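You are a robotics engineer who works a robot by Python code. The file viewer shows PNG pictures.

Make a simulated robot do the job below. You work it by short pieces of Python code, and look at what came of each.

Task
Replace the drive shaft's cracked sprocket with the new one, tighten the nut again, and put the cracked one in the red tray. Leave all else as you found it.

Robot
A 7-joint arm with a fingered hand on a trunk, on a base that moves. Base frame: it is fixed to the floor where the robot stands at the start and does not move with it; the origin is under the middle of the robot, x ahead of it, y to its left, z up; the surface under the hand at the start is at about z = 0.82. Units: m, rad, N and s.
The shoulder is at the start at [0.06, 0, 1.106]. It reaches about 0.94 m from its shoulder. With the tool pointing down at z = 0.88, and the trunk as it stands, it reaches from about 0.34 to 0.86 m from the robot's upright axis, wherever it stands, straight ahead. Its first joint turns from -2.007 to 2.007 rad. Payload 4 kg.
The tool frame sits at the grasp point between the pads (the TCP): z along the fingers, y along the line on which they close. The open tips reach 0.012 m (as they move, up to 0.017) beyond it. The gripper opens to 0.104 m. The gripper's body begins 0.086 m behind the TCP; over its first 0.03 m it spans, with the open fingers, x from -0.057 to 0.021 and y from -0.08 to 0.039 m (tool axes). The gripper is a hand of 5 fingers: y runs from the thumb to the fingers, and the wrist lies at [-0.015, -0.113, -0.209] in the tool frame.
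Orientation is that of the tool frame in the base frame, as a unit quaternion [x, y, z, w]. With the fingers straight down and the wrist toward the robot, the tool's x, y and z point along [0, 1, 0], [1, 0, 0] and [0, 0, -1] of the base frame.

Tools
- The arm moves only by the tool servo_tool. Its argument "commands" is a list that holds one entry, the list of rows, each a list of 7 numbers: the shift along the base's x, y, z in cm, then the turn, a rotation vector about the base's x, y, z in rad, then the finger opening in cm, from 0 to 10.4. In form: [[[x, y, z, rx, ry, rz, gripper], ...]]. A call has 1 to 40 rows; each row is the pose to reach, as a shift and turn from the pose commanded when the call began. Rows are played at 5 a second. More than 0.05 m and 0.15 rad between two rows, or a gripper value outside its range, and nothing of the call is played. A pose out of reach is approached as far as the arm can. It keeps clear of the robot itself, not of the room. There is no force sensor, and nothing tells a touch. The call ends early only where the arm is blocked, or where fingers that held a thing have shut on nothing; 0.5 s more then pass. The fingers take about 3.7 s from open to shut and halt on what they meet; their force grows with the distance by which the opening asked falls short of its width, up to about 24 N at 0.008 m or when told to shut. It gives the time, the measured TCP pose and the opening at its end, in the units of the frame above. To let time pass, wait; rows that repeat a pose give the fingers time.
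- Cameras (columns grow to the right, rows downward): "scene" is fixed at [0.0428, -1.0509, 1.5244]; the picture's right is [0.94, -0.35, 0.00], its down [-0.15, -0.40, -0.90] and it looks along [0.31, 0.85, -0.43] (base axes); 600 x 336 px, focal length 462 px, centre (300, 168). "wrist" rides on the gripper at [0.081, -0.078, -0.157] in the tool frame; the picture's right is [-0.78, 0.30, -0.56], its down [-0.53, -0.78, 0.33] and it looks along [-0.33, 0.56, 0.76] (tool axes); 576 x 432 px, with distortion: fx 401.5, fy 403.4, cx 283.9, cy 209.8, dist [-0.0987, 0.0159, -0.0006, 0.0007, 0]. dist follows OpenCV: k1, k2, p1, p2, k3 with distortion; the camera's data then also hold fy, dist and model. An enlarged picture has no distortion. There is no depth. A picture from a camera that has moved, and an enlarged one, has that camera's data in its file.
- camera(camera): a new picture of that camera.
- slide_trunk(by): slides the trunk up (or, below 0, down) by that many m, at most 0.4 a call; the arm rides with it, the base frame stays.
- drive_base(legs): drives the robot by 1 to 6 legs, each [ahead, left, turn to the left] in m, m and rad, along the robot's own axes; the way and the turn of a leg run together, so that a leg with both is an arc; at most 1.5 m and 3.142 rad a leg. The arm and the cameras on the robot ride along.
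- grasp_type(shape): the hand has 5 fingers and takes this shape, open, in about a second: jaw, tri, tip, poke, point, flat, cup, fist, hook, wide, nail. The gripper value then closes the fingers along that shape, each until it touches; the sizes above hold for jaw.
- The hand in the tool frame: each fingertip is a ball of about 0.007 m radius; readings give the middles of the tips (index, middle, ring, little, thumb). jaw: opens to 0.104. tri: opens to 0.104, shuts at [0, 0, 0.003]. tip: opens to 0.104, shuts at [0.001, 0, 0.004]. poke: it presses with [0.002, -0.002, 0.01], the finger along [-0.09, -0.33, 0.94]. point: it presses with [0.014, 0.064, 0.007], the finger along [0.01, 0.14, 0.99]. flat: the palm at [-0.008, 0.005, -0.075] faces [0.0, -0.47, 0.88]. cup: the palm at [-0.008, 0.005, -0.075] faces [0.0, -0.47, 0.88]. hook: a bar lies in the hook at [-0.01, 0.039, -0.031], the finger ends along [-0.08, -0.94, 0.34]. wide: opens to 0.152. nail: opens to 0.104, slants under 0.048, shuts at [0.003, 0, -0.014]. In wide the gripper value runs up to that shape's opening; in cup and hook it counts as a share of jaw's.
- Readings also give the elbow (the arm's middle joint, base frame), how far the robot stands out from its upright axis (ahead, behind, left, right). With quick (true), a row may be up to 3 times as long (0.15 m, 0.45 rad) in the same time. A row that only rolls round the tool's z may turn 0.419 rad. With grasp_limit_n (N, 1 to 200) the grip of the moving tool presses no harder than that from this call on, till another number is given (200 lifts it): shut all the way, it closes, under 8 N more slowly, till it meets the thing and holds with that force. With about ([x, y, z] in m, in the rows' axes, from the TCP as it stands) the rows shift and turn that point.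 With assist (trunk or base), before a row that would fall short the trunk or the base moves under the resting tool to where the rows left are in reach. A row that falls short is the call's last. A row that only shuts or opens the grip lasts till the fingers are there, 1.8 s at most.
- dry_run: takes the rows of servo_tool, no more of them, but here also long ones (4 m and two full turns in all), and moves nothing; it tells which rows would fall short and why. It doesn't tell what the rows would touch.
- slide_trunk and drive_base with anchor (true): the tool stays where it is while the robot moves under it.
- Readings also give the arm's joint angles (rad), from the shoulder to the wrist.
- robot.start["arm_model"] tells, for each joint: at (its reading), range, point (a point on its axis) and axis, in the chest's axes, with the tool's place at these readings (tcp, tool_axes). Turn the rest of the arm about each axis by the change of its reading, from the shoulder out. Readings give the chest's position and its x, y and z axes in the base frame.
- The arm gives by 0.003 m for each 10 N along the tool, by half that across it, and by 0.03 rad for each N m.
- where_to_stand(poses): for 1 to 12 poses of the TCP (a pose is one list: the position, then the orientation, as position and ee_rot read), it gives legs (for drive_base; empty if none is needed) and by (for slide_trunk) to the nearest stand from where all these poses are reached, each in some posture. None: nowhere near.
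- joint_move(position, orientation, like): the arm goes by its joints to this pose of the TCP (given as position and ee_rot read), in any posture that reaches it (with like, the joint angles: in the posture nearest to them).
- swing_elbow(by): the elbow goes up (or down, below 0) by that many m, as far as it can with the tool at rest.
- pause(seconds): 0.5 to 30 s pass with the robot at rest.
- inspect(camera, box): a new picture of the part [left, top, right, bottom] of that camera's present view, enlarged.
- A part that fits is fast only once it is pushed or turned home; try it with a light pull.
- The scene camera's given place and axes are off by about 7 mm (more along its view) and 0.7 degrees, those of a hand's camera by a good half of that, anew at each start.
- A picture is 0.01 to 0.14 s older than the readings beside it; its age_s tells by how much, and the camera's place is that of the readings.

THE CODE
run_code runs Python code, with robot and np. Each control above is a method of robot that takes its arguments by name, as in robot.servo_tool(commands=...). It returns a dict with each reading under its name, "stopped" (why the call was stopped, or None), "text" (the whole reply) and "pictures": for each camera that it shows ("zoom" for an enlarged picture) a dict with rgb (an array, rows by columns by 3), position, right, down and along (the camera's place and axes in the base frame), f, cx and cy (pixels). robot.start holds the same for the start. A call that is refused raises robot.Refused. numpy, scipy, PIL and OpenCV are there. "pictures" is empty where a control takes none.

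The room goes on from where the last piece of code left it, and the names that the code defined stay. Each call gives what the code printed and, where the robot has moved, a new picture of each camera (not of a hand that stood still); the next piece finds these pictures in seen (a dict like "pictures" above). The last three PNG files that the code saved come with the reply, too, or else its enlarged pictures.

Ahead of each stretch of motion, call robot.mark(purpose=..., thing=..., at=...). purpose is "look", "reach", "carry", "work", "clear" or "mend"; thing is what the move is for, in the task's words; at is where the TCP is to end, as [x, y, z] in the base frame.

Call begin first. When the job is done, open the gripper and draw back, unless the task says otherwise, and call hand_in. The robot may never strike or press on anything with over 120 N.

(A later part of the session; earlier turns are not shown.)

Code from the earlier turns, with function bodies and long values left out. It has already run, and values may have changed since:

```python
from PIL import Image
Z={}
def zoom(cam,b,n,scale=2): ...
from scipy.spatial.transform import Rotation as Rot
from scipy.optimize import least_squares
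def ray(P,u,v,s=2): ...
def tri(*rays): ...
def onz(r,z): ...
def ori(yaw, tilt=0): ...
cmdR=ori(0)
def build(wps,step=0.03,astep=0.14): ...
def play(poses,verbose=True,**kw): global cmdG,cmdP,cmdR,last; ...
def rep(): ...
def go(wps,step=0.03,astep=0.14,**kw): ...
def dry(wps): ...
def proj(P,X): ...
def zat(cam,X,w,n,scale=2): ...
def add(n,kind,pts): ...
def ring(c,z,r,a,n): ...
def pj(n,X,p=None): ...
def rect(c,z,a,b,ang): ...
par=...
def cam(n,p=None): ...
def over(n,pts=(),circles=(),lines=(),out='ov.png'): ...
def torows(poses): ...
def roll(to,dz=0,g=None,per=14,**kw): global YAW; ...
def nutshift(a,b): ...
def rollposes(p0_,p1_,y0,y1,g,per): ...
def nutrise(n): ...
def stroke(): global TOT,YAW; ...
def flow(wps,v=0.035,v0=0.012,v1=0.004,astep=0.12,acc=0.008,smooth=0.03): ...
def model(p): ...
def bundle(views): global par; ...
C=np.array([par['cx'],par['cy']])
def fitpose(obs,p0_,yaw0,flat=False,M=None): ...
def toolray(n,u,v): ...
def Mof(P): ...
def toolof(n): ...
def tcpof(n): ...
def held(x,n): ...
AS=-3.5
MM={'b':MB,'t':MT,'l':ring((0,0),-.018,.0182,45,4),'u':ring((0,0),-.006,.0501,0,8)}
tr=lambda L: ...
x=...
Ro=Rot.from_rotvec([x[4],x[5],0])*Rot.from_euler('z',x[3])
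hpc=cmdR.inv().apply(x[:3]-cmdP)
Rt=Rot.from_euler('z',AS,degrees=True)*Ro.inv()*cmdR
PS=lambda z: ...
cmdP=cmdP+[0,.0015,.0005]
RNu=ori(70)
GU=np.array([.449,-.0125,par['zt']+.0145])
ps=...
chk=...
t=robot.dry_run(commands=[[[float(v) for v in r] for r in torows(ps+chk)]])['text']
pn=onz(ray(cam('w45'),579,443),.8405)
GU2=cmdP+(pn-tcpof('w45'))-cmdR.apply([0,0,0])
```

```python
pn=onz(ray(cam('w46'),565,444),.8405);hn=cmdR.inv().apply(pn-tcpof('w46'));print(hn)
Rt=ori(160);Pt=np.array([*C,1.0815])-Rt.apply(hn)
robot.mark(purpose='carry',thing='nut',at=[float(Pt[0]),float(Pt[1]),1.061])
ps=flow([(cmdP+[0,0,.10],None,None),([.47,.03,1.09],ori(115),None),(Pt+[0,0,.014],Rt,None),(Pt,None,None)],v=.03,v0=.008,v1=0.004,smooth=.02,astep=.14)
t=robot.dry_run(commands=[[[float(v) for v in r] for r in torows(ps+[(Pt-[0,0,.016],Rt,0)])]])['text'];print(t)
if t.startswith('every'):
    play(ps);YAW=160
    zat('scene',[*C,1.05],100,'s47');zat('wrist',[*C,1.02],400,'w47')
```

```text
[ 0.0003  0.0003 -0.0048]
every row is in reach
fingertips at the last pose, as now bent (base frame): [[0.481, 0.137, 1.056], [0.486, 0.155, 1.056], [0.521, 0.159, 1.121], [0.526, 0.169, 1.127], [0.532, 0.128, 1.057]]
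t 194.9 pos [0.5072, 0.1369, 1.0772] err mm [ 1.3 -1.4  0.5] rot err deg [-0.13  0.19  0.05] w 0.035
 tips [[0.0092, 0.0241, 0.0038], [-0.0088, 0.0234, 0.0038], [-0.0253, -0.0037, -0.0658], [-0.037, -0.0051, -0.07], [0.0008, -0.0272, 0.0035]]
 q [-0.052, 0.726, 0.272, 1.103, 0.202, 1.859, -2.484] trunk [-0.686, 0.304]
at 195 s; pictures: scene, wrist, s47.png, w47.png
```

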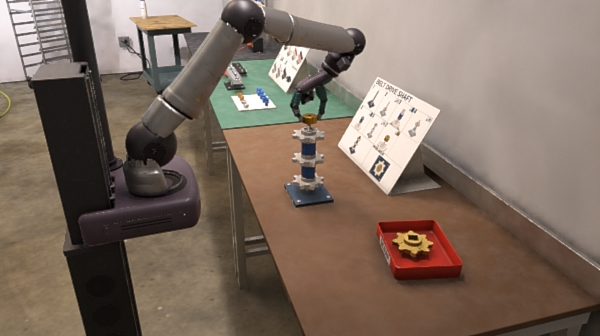

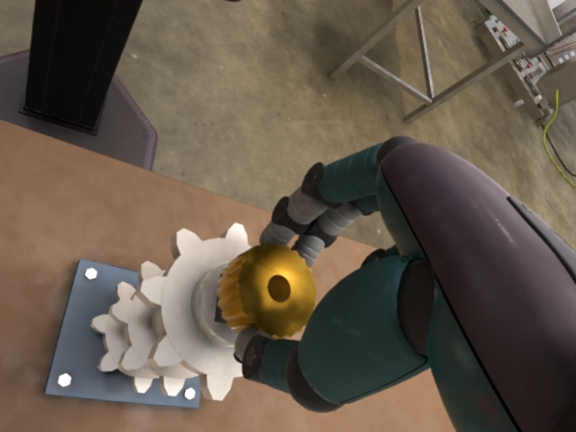

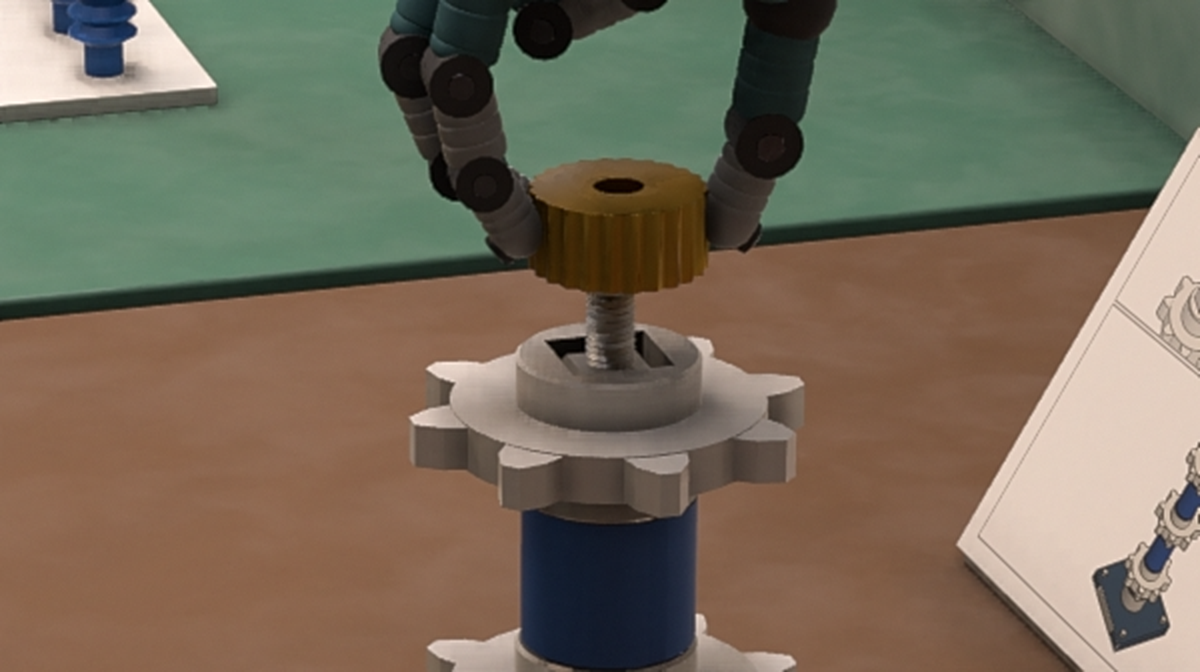

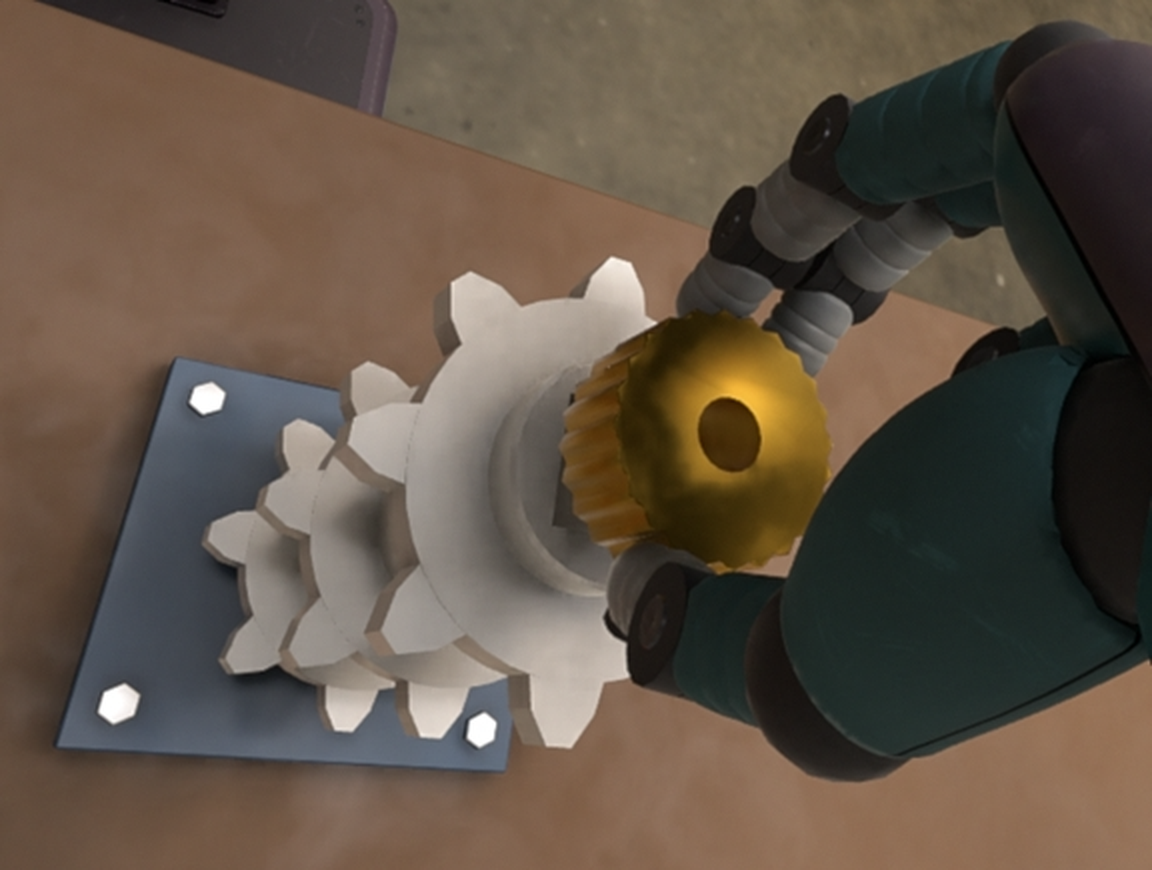

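```python
def localise(n,obs):
    m=model(par)
    def res(e):
        p=dict(par);p.update({n+'_%d'%k:e[k] for k in range(6)});out=[]
        for kind,pts in obs:
            q=pj(n,m[kind],p)
            for uv in pts:
                d=q-uv;out+=list(d[np.argmin((d**2).sum(1))]/1.5)
        return np.r_[out,e[:3]/.0008,e[3:]/.002]
    s=least_squares(res,np.zeros(6),x_scale=.001);par.update({n+'_%d'%k:s.x[k] for k in range(6)});print(s.x,(s.fun[:-6]*1.5).round(1))
localise('w47',[('bo',[(206,399),(118,703),(481,730)]),('pl',[(176,357),(55,748),(504,773)]),('t3',[(621,259),(460,276),(350,432),(388,642),(558,747)]),('t1',[(209,533),(228,665),(346,730)])])
pn,e=tri(ray(cam('s47'),618.5,185.5),ray(cam('w47'),729.5,434.5));print(pn,e,pn[:2]-C)
print('axis in scene',pj('s47',[*C,pn[2]]),pj('s47',[*C,1.0587]),pj('s47',[*C,1.0587+.0084]))
tr=lambda r,dz:ring(pn[:2],pn[2]+dz,r,0,48)
over('w47',lines=[tr(.022,0),tr(.022,-.02),ring(C,par['z3'],.023,0,48),ring(C,par['z3'],.039,0,48)],out='o1.png')
over('s47',lines=[tr(.022,0),tr(.022,-.02)],out='o2.png')
```

```text
[ 0.0005  0.0012 -0.0006  0.0025 -0.0023  0.0016] [ 0.8 -0.9  0.6  0.  -0.6 -0.5 -0.8 -0.2 -0.  -1.  -0.1 -1.5 -1.3 -0.3
 -0.7  1.   0.  -0.2  1.3  2.2  2.6  0.8 -0.7 -2.3  0.8  0.7 -3.3  0.8]
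[0.5067 0.1364 1.0817] [np.float64(0.00024700011018773685), np.float64(0.0002470001101876003)] [ 0.0012 -0.0017]
axis in scene [[612.319  184.4698]] [[611.3155 274.5883]] [[611.6805 241.8103]]
at 195 s; pictures: o1.png, o2.png
```

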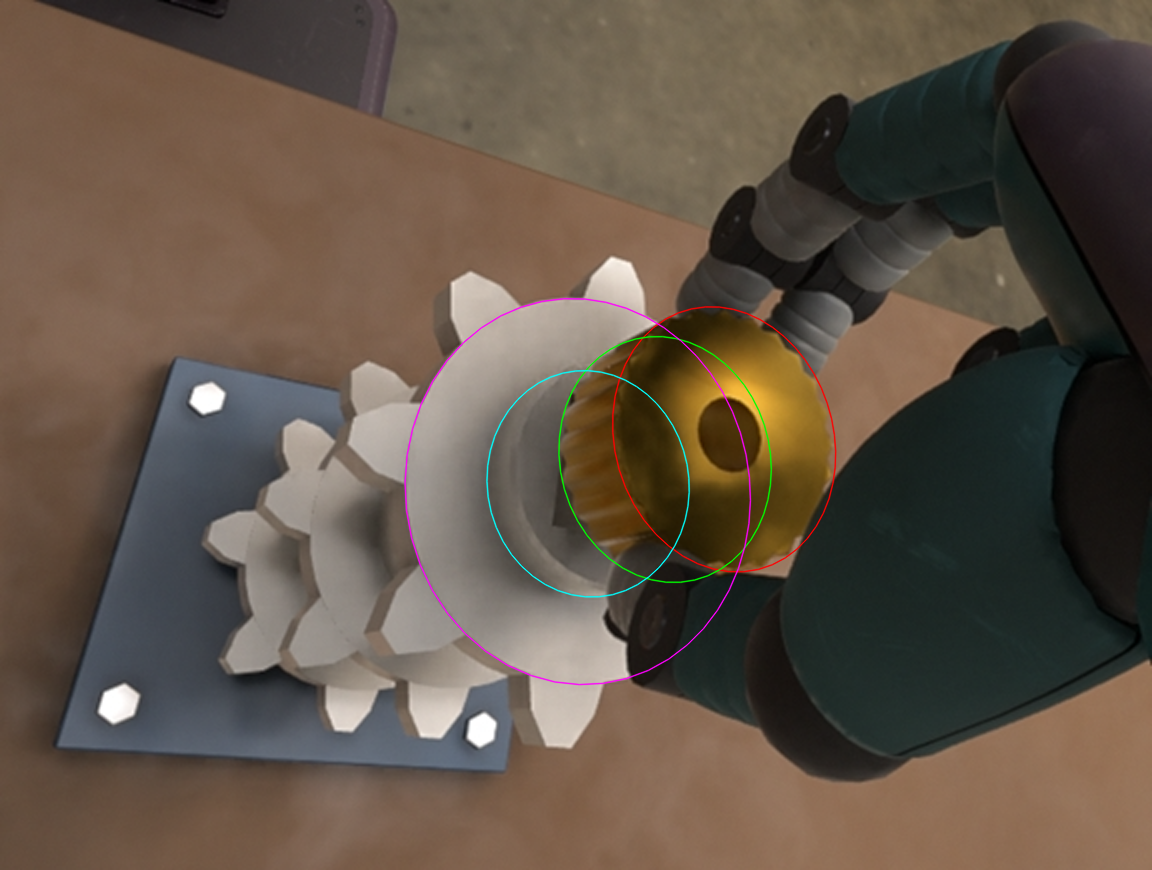

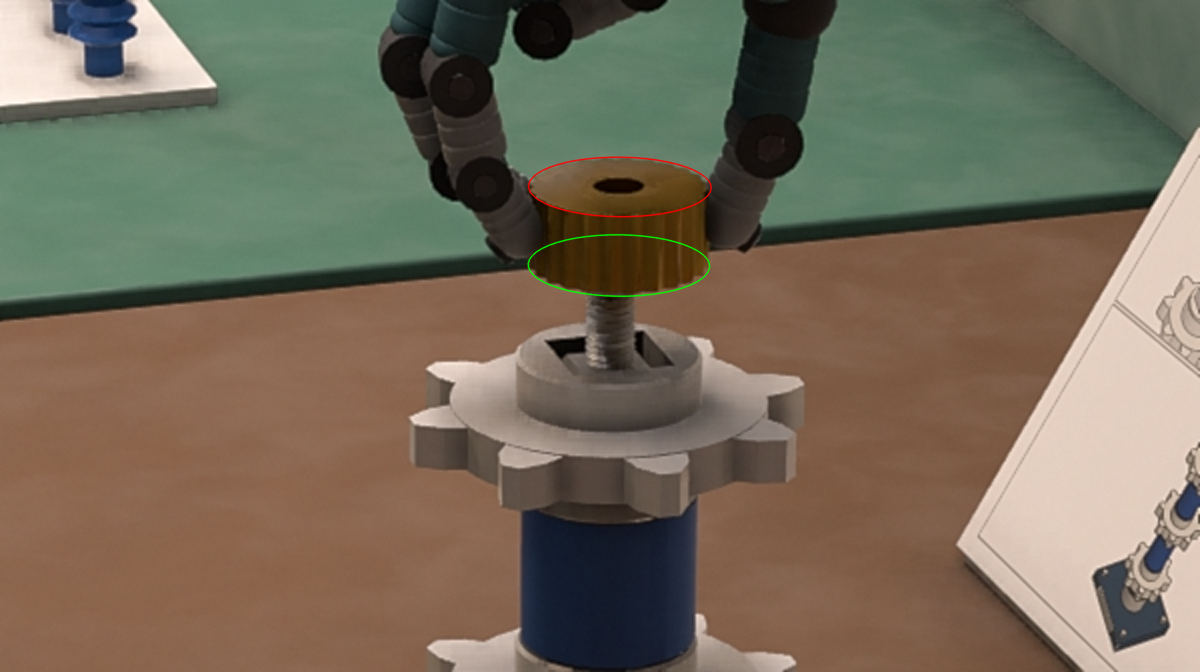

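```python
PN=cmdP+[-.0013,.0017,0]
go([(PN-[0,0,.002],None,None),(PN-[0,0,.011],None,None,.0018)])
zat('scene',[*C,1.05],100,'s48');zat('wrist',[*C,1.06],300,'w48')
print(pj('s48',[*C,1.0817-.011]))
```

```text
t 196.5 pos [0.5049, 0.1409, 1.0658] err mm [0.3 0.9 0.1] rot err deg [-0.13  0.19  0.05] w 0.0348
 tips [[0.0092, 0.0241, 0.0038], [-0.0088, 0.0234, 0.0038], [-0.0253, -0.0037, -0.0658], [-0.037, -0.0051, -0.07], [0.0008, -0.0272, 0.0035]]
 q [-0.052, 0.73, 0.274, 1.127, 0.201, 1.829, -2.487] trunk [-0.686, 0.304]
[[611.8375 227.7086]]
at 196 s; pictures: scene, wrist, s48.png, w48.png
```

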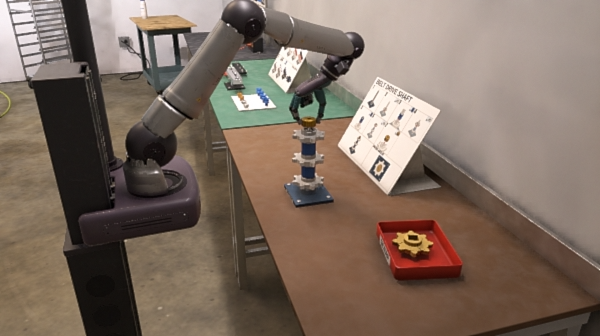

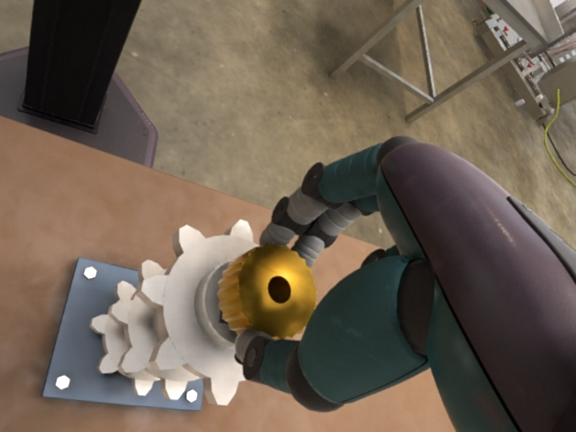

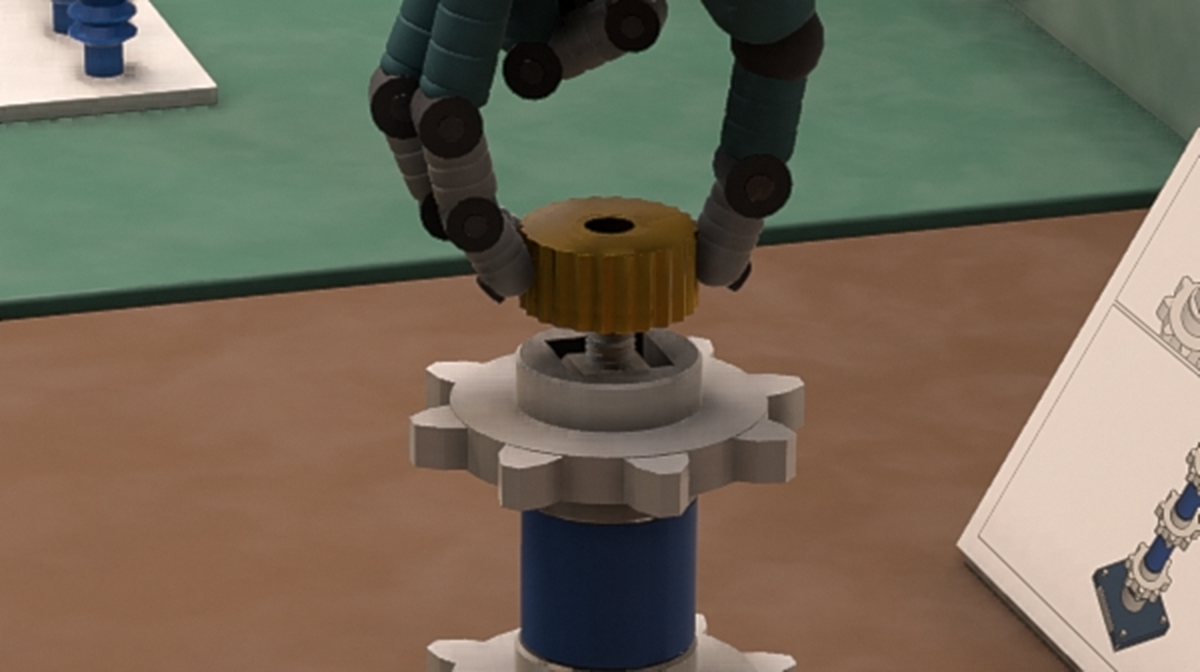

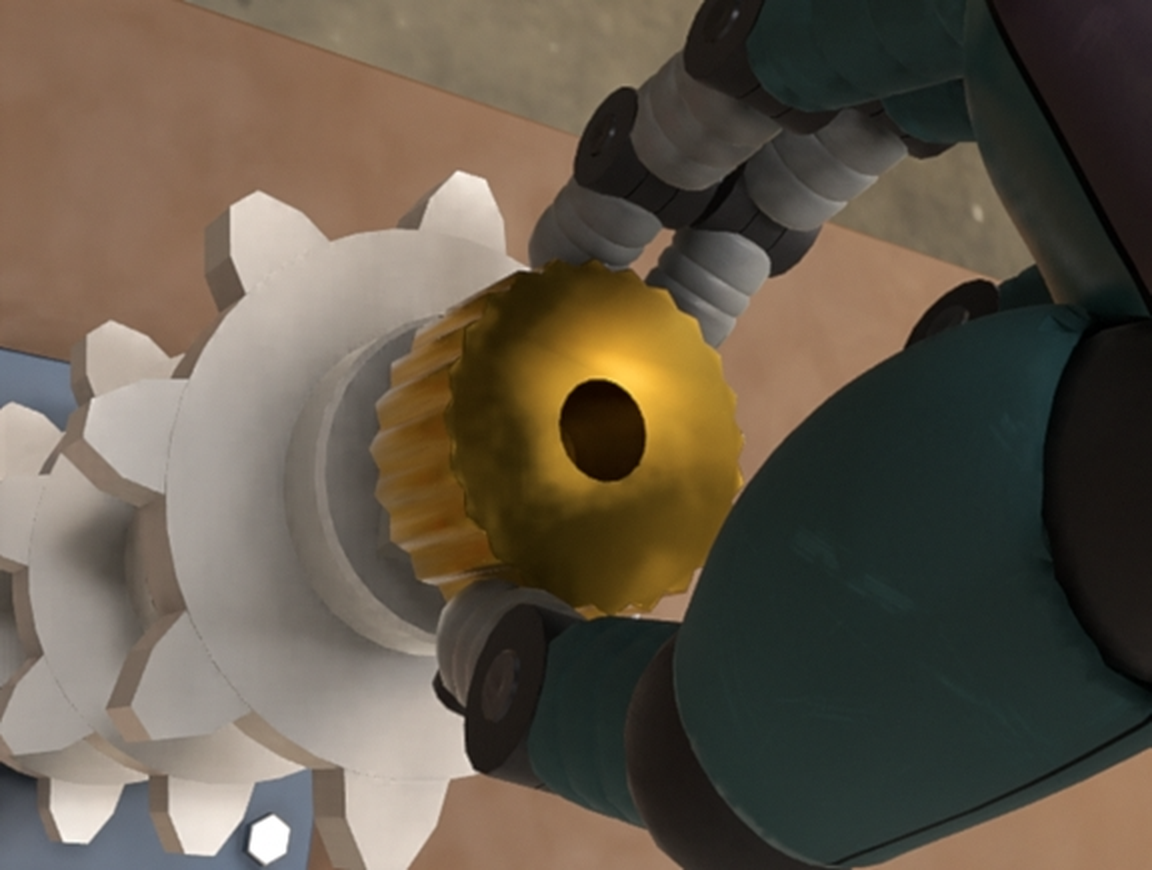

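```python
p=cmdP+[.0005,-.0010,-.0072]
go([(p,None,None,.0018)])
zat('scene',[*C,1.05],100,'s49');print('rise',nutrise('s49'))
robot.mark(purpose='work',thing='nut',at=[float(C[0]),float(C[1]),1.057])
pe=np.array([*C,p[2]-.0015])
play(rollposes(p,pe,160,-140,0,8));YAW=-140
zat('scene',[*C,1.05],100,'s50');zat('wrist',[*C,1.06],300,'w50')
```

```text
t 197.6 pos [0.5058, 0.1392, 1.0606] err mm [0.7 0.2 2.1] rot err deg [-0.07  0.09  0.05] w 0.0347
 tips [[0.0092, 0.0241, 0.0038], [-0.009, 0.0252, 0.0042], [-0.0253, -0.0037, -0.0658], [-0.037, -0.0051, -0.07], [-0.0002, -0.0272, 0.0025]]
 q [-0.051, 0.738, 0.274, 1.131, 0.197, 1.817, -2.492] trunk [-0.686, 0.304]
rise 7.19
t 205.6 pos [0.5044, 0.1393, 1.0585] err mm [-1.1  1.2  1.5] rot err deg [-0.31  0.15  0.1 ] w 0.0356
 tips [[0.0092, 0.0241, 0.0038], [-0.008, 0.0236, 0.0042], [-0.0253, -0.0037, -0.0658], [-0.037, -0.0051, -0.07], [-0.0009, -0.0271, 0.0026]]
 q [-0.843, 0.869, -0.862, 1.141, 0.239, 1.908, 2.475] trunk [-0.686, 0.304]
at 206 s; pictures: scene, wrist, s49.png, s50.png, w50.png
```

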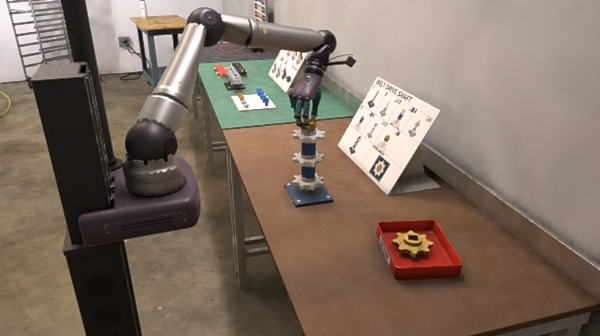

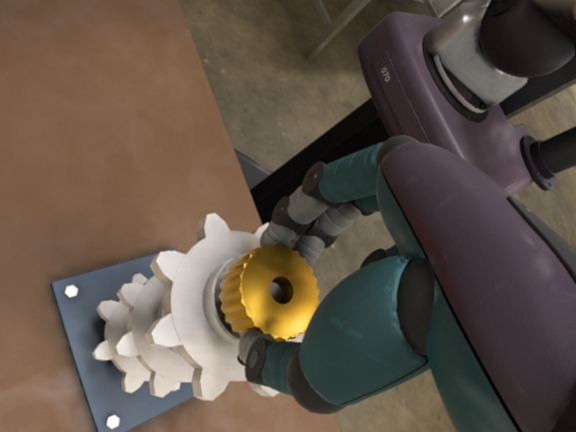

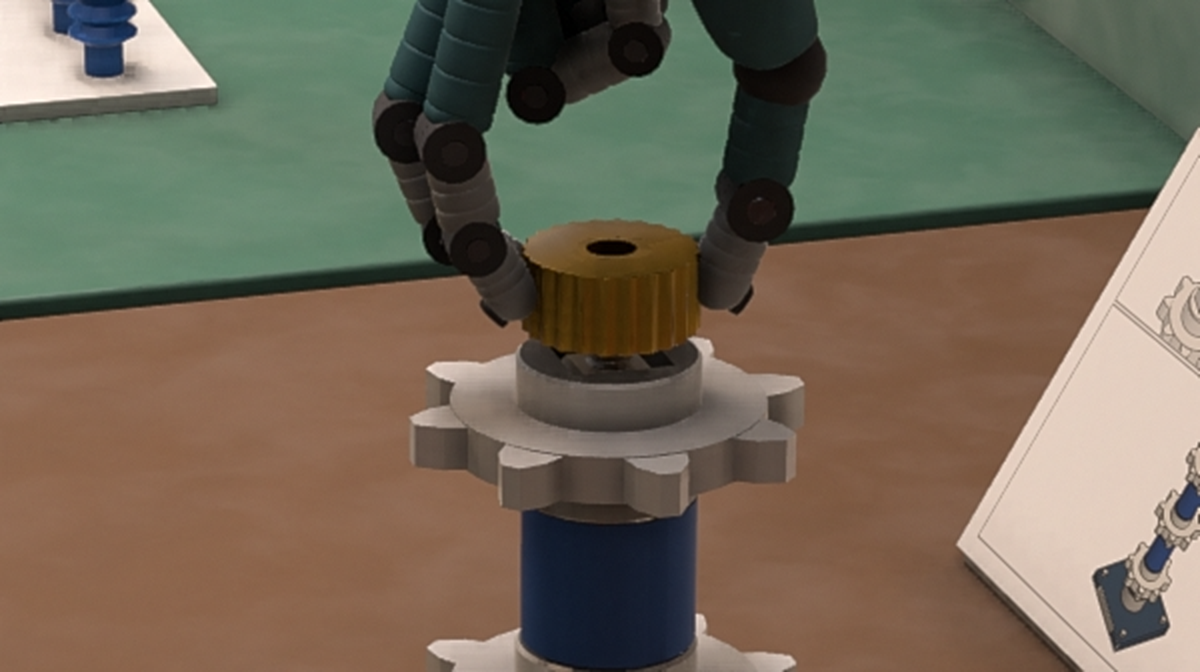

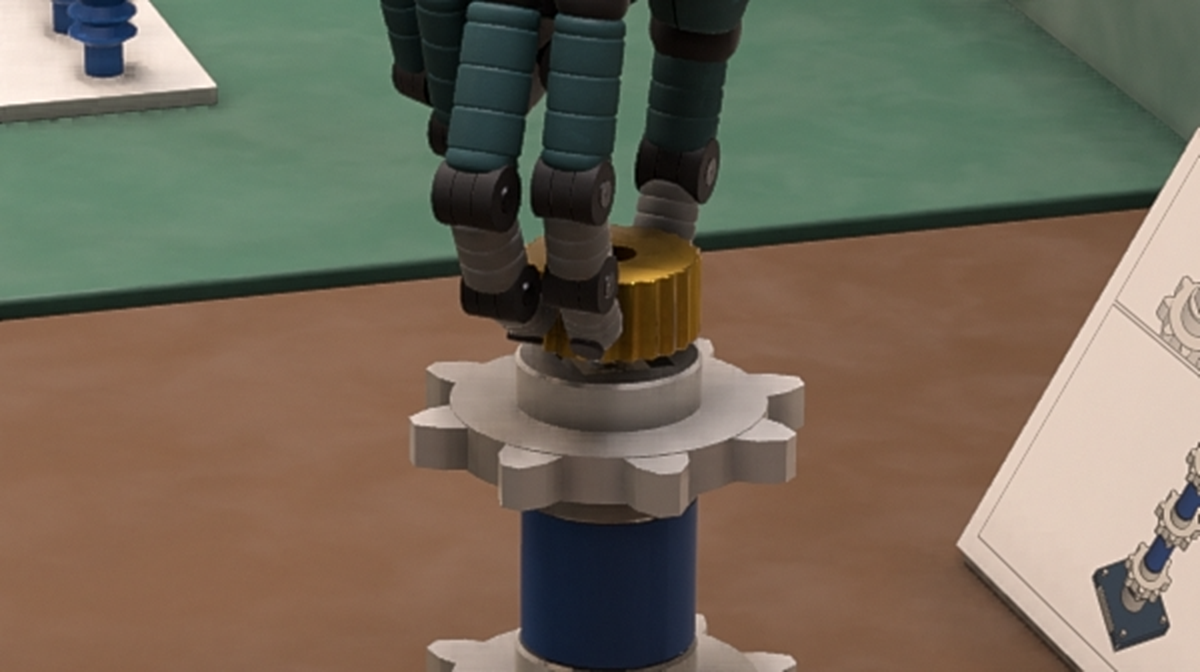

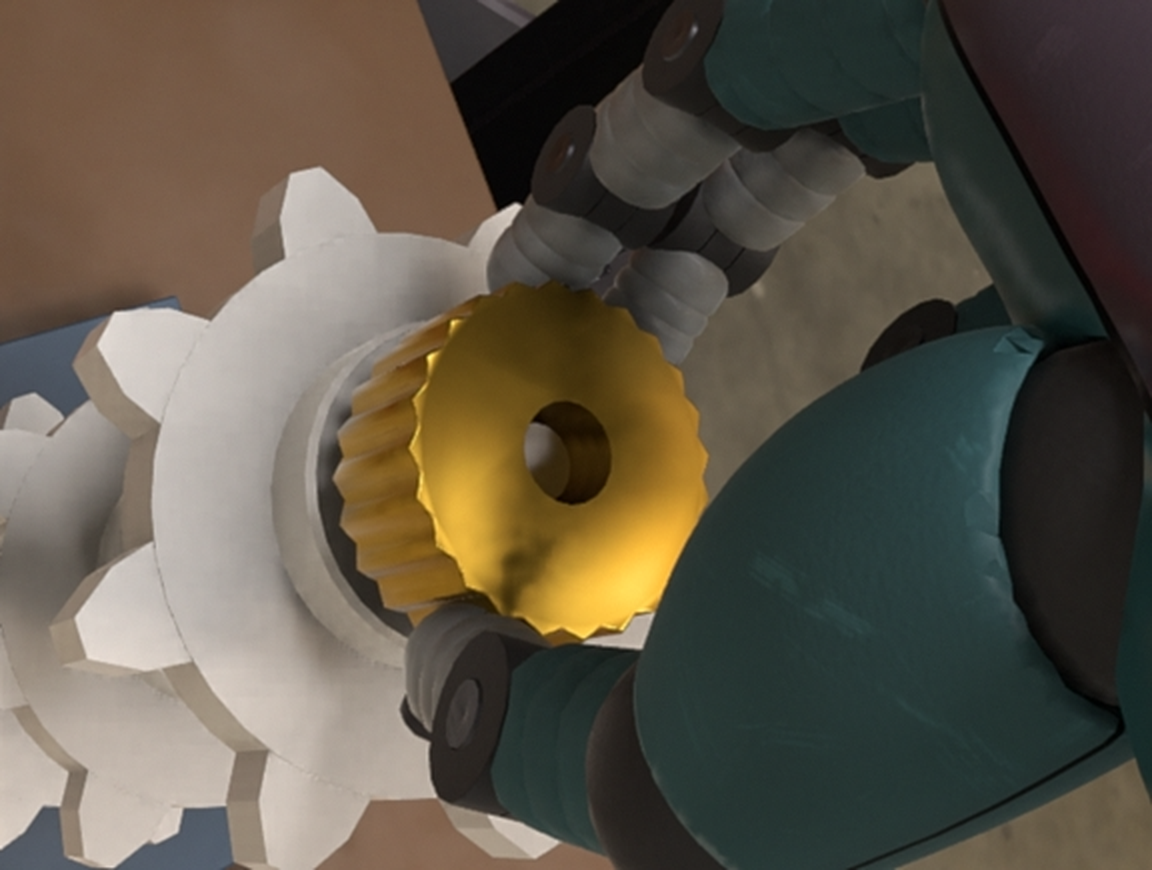

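```python
DONE=300
def tstroke(y0=185,y1=-140,per=14):
    global YAW,DONE
    rise=(1440-DONE)/360*.00175
    pA=np.array([*C,1.0538+rise]);pB=pA-[0,0,(y0-y1)/360*.00175+.0003]
    robot.mark(purpose='work',thing='nut',at=[float(v) for v in pB])
    ps=[(cmdP.copy(),cmdR,5.4)]+rollposes(cmdP,pA,YAW,y0,5.4,20)+[(pA,ori(y0),0)]
    t=robot.dry_run(commands=[[[float(v) for v in r] for r in torows(ps)]])['text']
    if not t.startswith('every'): print(t);return False
    play(ps,verbose=False,grasp_limit_n=200);YAW=y0
    if last['stopped']: return False
    zat('scene',[*C,1.05],100,'s51');r=nutrise('s51');print('done',DONE,'rise',r,'expected',rise*1000)
    if r is not None and abs(r-rise*1000)>.6: return False
    play(rollposes(pA,pB,y0,y1,0,per));YAW=y1;DONE+=y0-y1
    return not last['stopped']
ok=tstroke()
if ok: ok=tstroke()
zat('scene',[*C,1.05],100,'s52')
```

```text
done 300 rise 5.77 expected 5.541666666666666
t 217.8 pos [0.5057, 0.1371, 1.0574] err mm [ 0.2 -1.  -0.1] rot err deg [-0.51 -0.27  0.05] w 0.0312
 tips [[0.0093, 0.0229, 0.0046], [-0.0088, 0.0241, 0.0044], [-0.0248, -0.0039, -0.0663], [-0.037, -0.0044, -0.0705], [-0.0012, -0.0259, 0.0033]]
 q [-0.834, 0.857, -0.833, 1.148, 0.22, 1.895, 2.492] trunk [-0.686, 0.304]
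done 625 rise 4.04 expected 3.9618055555555554
t 230.1 pos [0.5066, 0.1362, 1.0552] err mm [ 1.1 -1.9 -0.7] rot err deg [-0.35 -0.47 -0.05] w 0.0329
 tips [[0.0096, 0.0228, 0.0028], [-0.0086, 0.0234, 0.0044], [-0.0247, -0.0033, -0.0649], [-0.037, -0.0051, -0.0695], [-0.0008, -0.027, 0.0026]]
 q [-0.826, 0.852, -0.817, 1.152, 0.215, 1.887, 2.505] trunk [-0.686, 0.304]
at 230 s; pictures: scene, wrist, s51.png, s52.png
```

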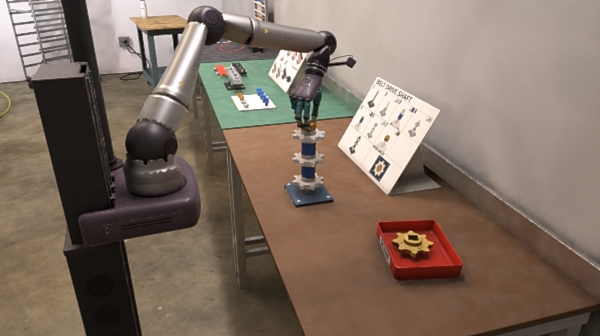

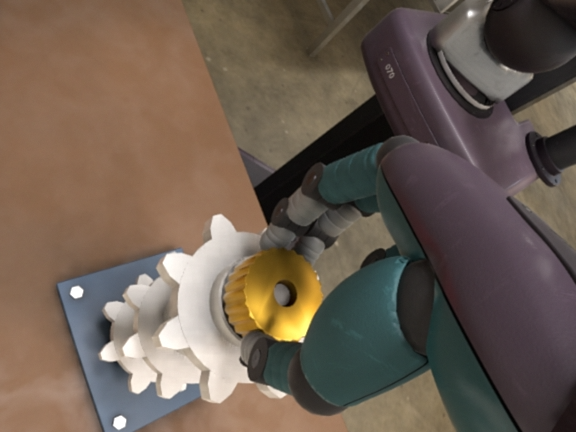

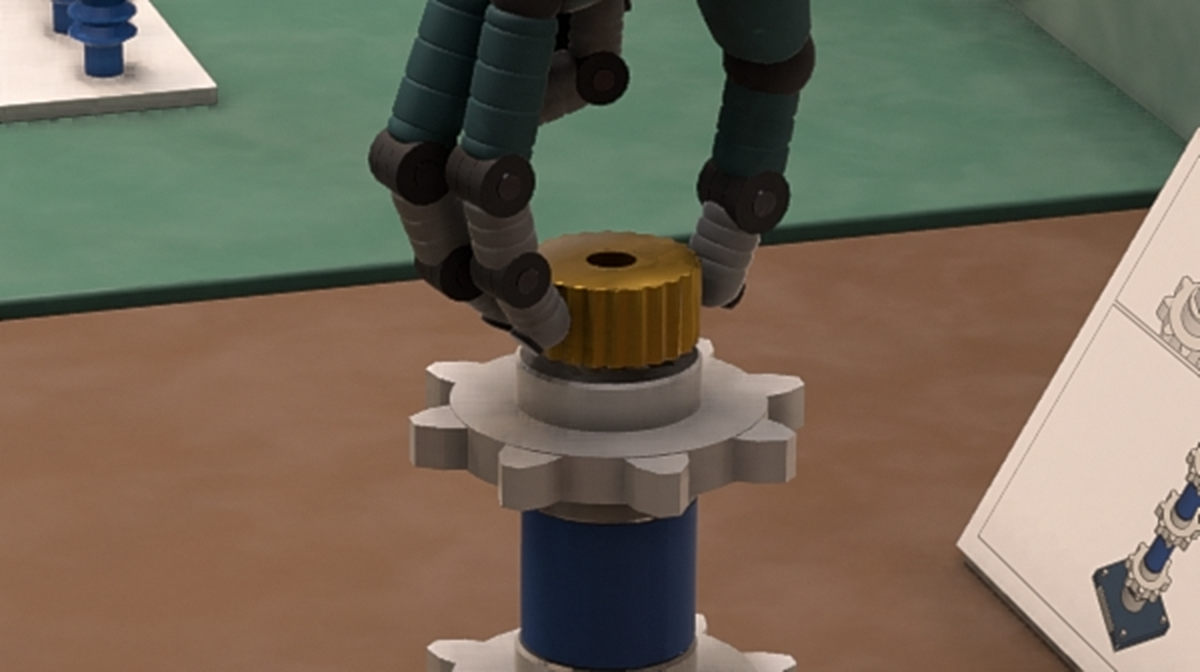

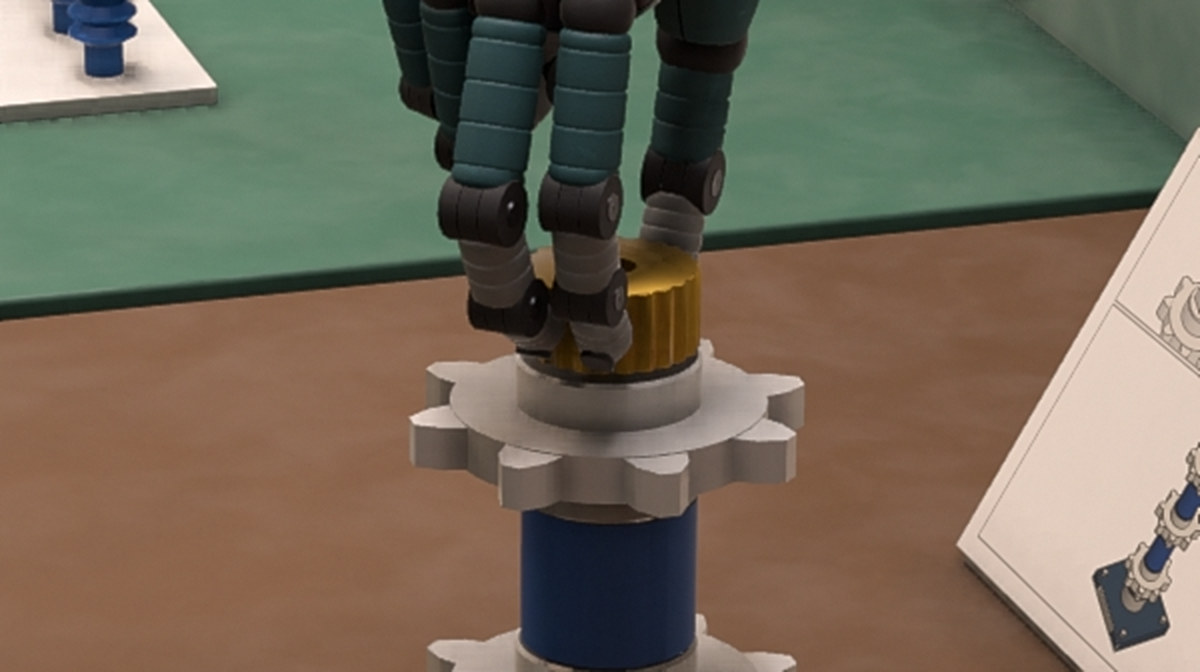

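```python
ok=tstroke()
if ok: ok=tstroke(185,45,12)
zat('scene',[*C,1.05],100,'s53');print(DONE,nutrise('s53'))
r=robot.inspect(camera='wrist',box=[190,220,370,355]);Z['k0']=r['pictures']['zoom'];Image.fromarray(Z['k0']['rgb']).resize((1152,870),Image.LANCZOS).save('k0.png')
```

```text
done 950 rise 2.41 expected 2.3819444444444446
t 242.6 pos [0.5057, 0.1359, 1.0527] err mm [ 0.2 -2.2 -1.6] rot err deg [ 0.1   0.21 -0.05] w 0.0346
 tips [[0.0092, 0.0223, 0.0043], [-0.0087, 0.0231, 0.0044], [-0.025, -0.0037, -0.0657], [-0.0368, -0.0063, -0.0714], [-0.0014, -0.0279, 0.0032]]
 q [-0.82, 0.855, -0.812, 1.15, 0.218, 1.89, 2.499] trunk [-0.686, 0.304]
done 1275 rise 0.83 expected 0.8020833333333334
t 252.5 pos [0.5052, 0.1395, 1.0528] err mm [-0.3  1.4 -0.8] rot err deg [ 0.15  0.06 -0.13] w 0.0328
 tips [[0.009, 0.024, 0.0044], [-0.01, 0.025, 0.0037], [-0.0246, -0.0049, -0.0656], [-0.0375, -0.0049, -0.0697], [0.0014, -0.026, 0.0033]]
 q [-0.035, 0.232, 0.099, 1.895, 0.681, 0.588, -1.15] trunk [-0.686, 0.304]
1415 0.28
at 252 s; pictures: scene, wrist, s51.png, s53.png, k0.png
```

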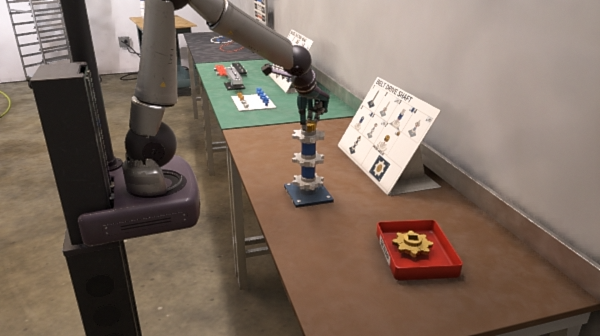

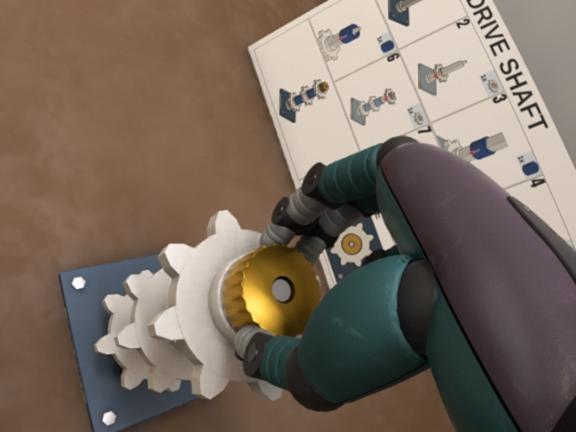

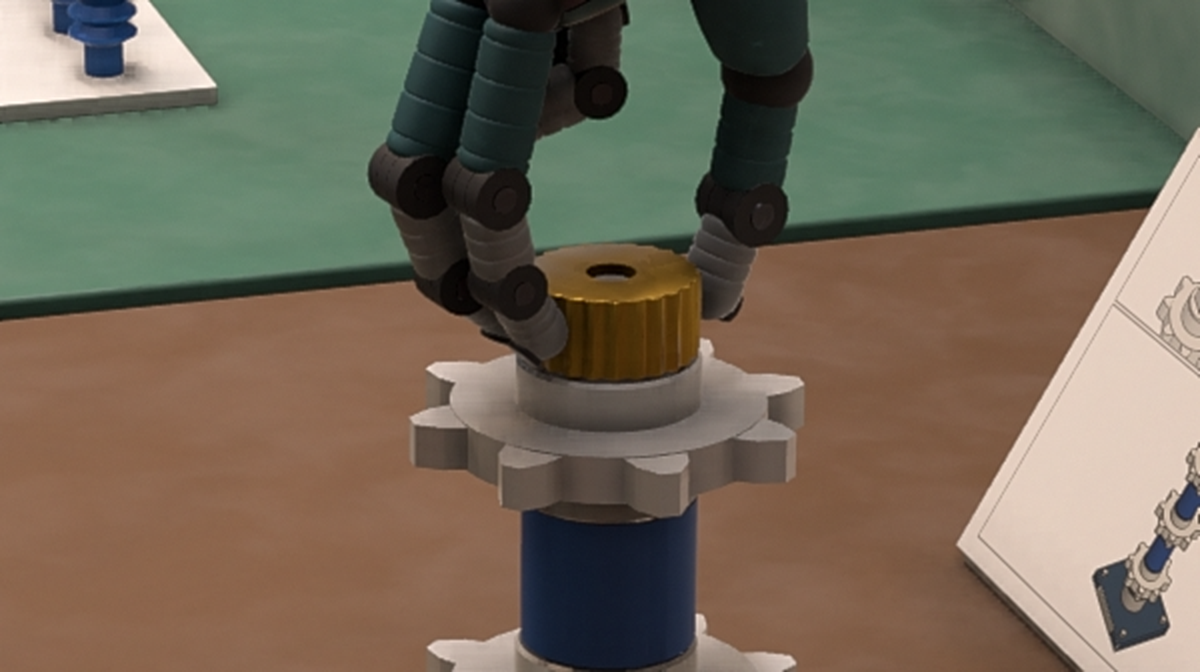

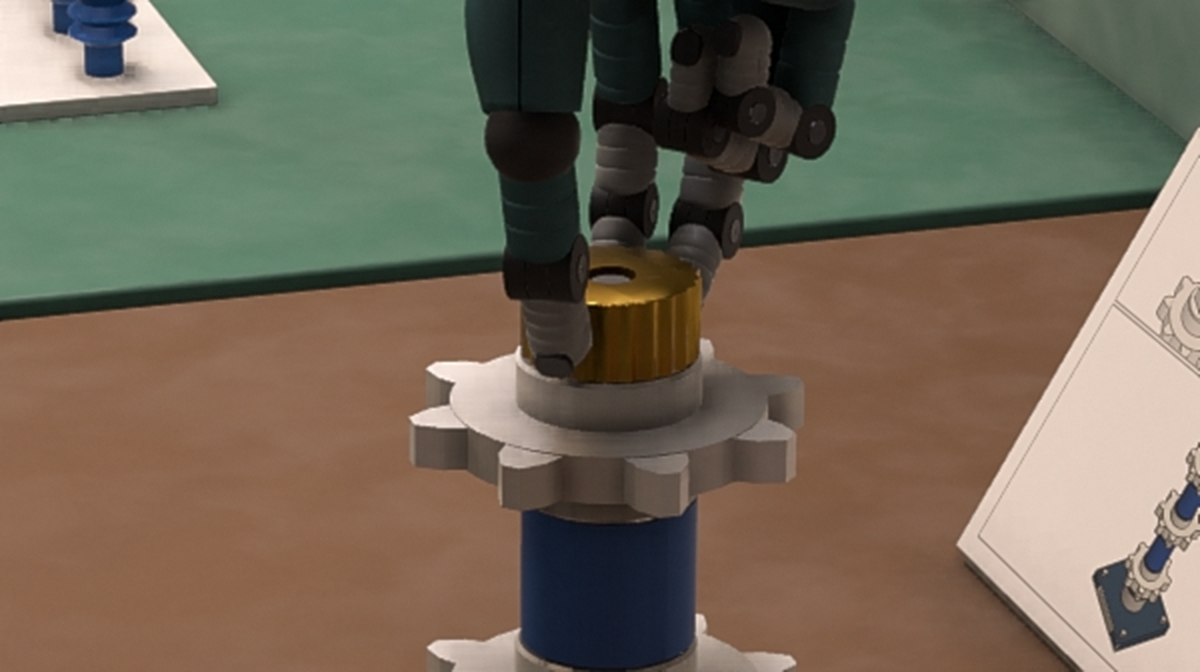

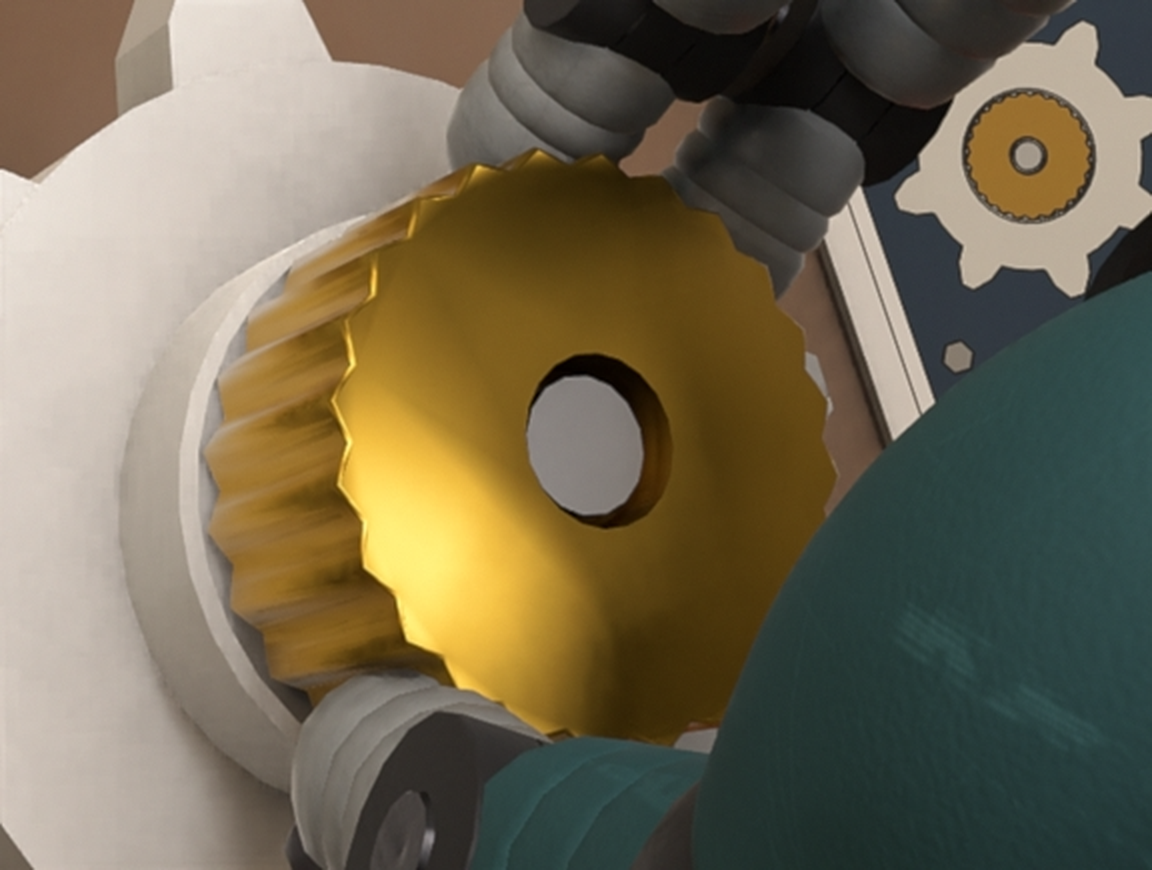

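```python
def kpic(n):
    r=robot.inspect(camera='wrist',box=[190,220,370,355]);Z[n]=r['pictures']['zoom'];Image.fromarray(Z[n]['rgb']).resize((1152,870),Image.LANCZOS).save(n+'.png')
roll(-2,per=6);DONE+=47
zat('scene',[*C,1.05],100,'s54');print(DONE,nutrise('s54'));kpic('k1')
```

```text
t 254.7 pos [0.5047, 0.1413, 1.0528] err mm [-0.8  3.2 -0.8] rot err deg [ 0.08 -0.24  0.22] w 0.0321
 tips [[0.0092, 0.0226, 0.0039], [-0.0083, 0.0254, 0.0044], [-0.0246, -0.0049, -0.0656], [-0.0375, -0.0049, -0.0697], [-0.0021, -0.0263, 0.0029]]
 q [-0.784, 0.185, -0.459, 1.972, -0.372, 0.417, 0.684] trunk [-0.686, 0.304]
1462 -0.11
at 255 s; pictures: scene, wrist, s54.png, k1.png
```

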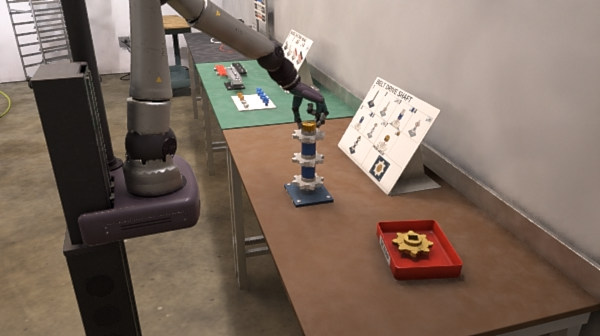

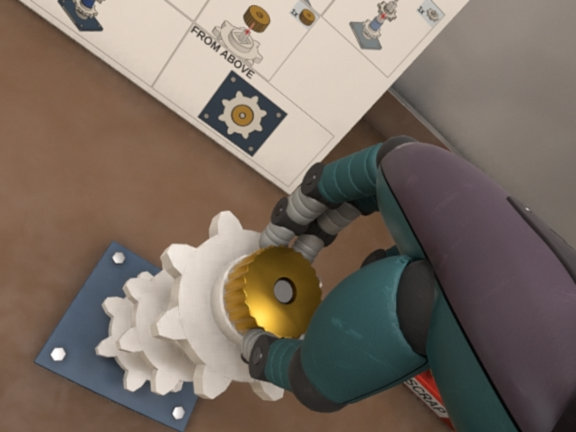

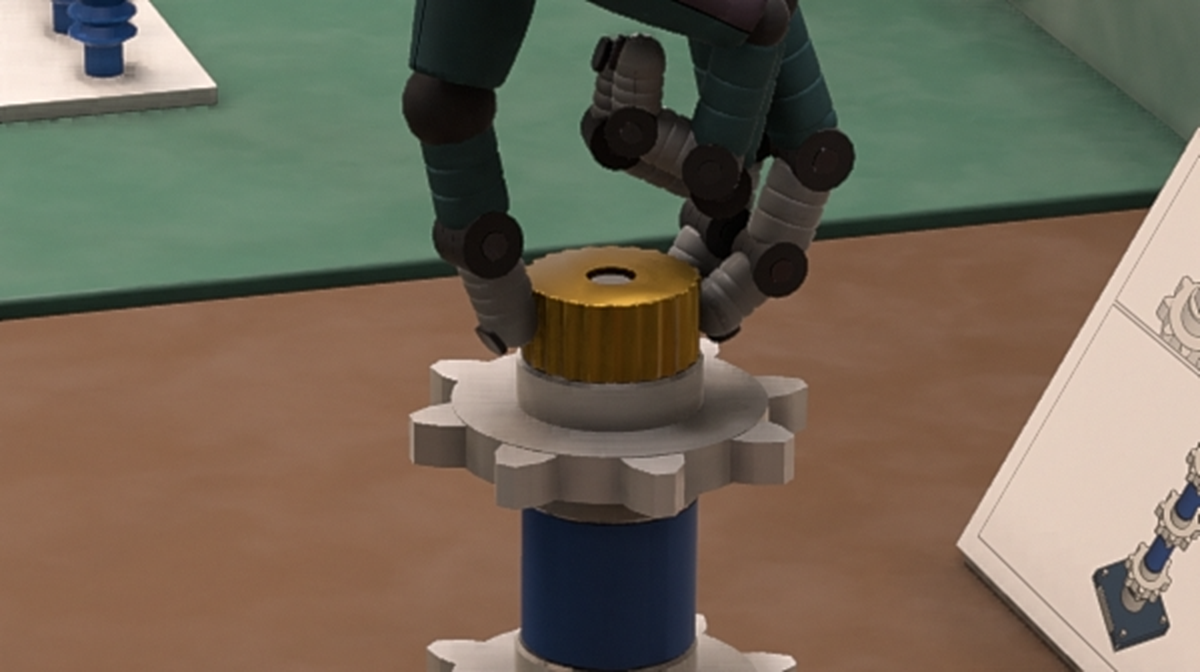

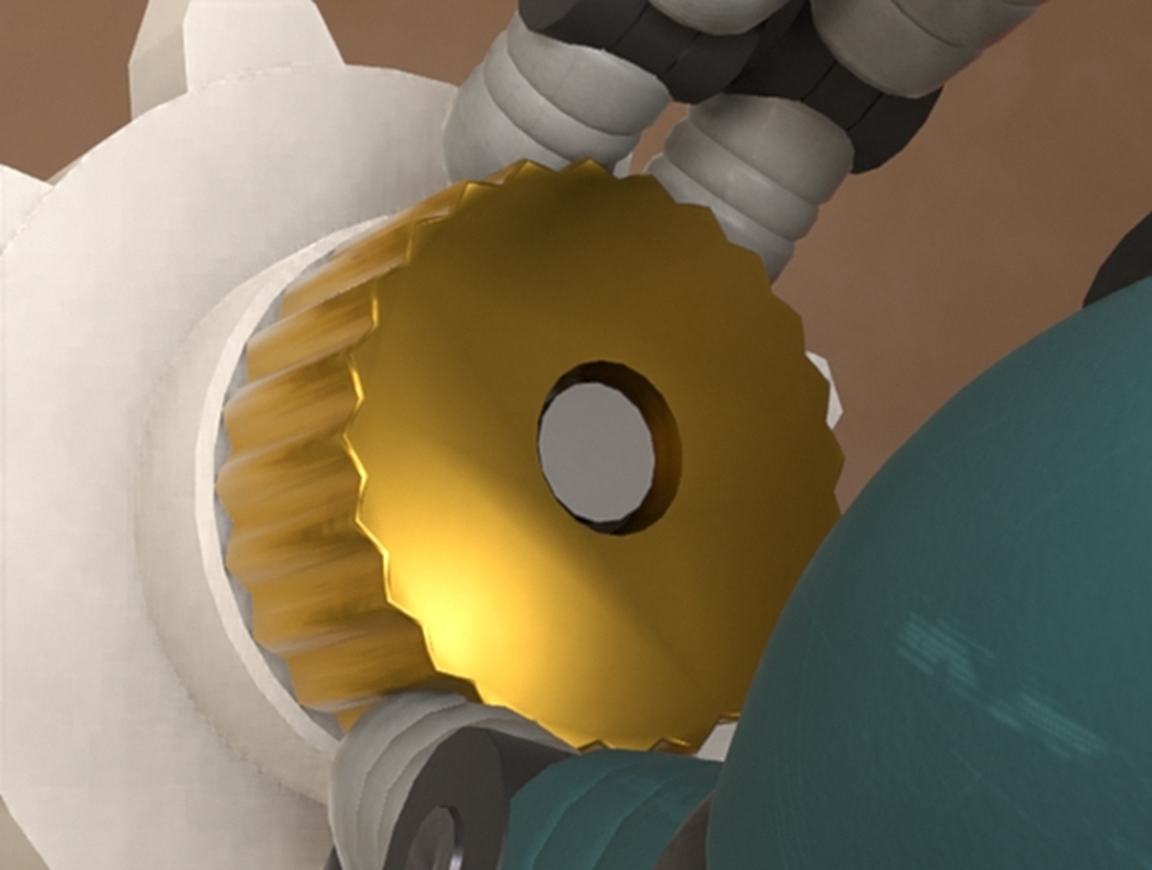

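```python
roll(-24,per=4.5);DONE+=22
zat('scene',[*C,1.05],100,'s55');print(DONE,nutrise('s55'));kpic('k2')
im=np.vstack([Z[n]['rgb'][115:215,240:370] for n in('s3','s54','s55')]);Image.fromarray(im).resize((520,1200),Image.LANCZOS).save('cmp.png')
```

```text
t 256.1 pos [0.5054, 0.1414, 1.0518] err mm [-0.1  3.3 -1.8] rot err deg [ 0.25 -0.38  0.33] w 0.0317
 tips [[0.0099, 0.0229, 0.0035], [-0.0083, 0.0254, 0.0044], [-0.0246, -0.0049, -0.0656], [-0.0375, -0.0049, -0.0697], [-0.0018, -0.0261, 0.0025]]
 q [-1.038, 0.269, -0.654, 1.908, -0.538, 0.632, 1.232] trunk [-0.686, 0.304]
1484 -0.32
at 256 s; pictures: scene, wrist, s55.png, k2.png, cmp.png
```

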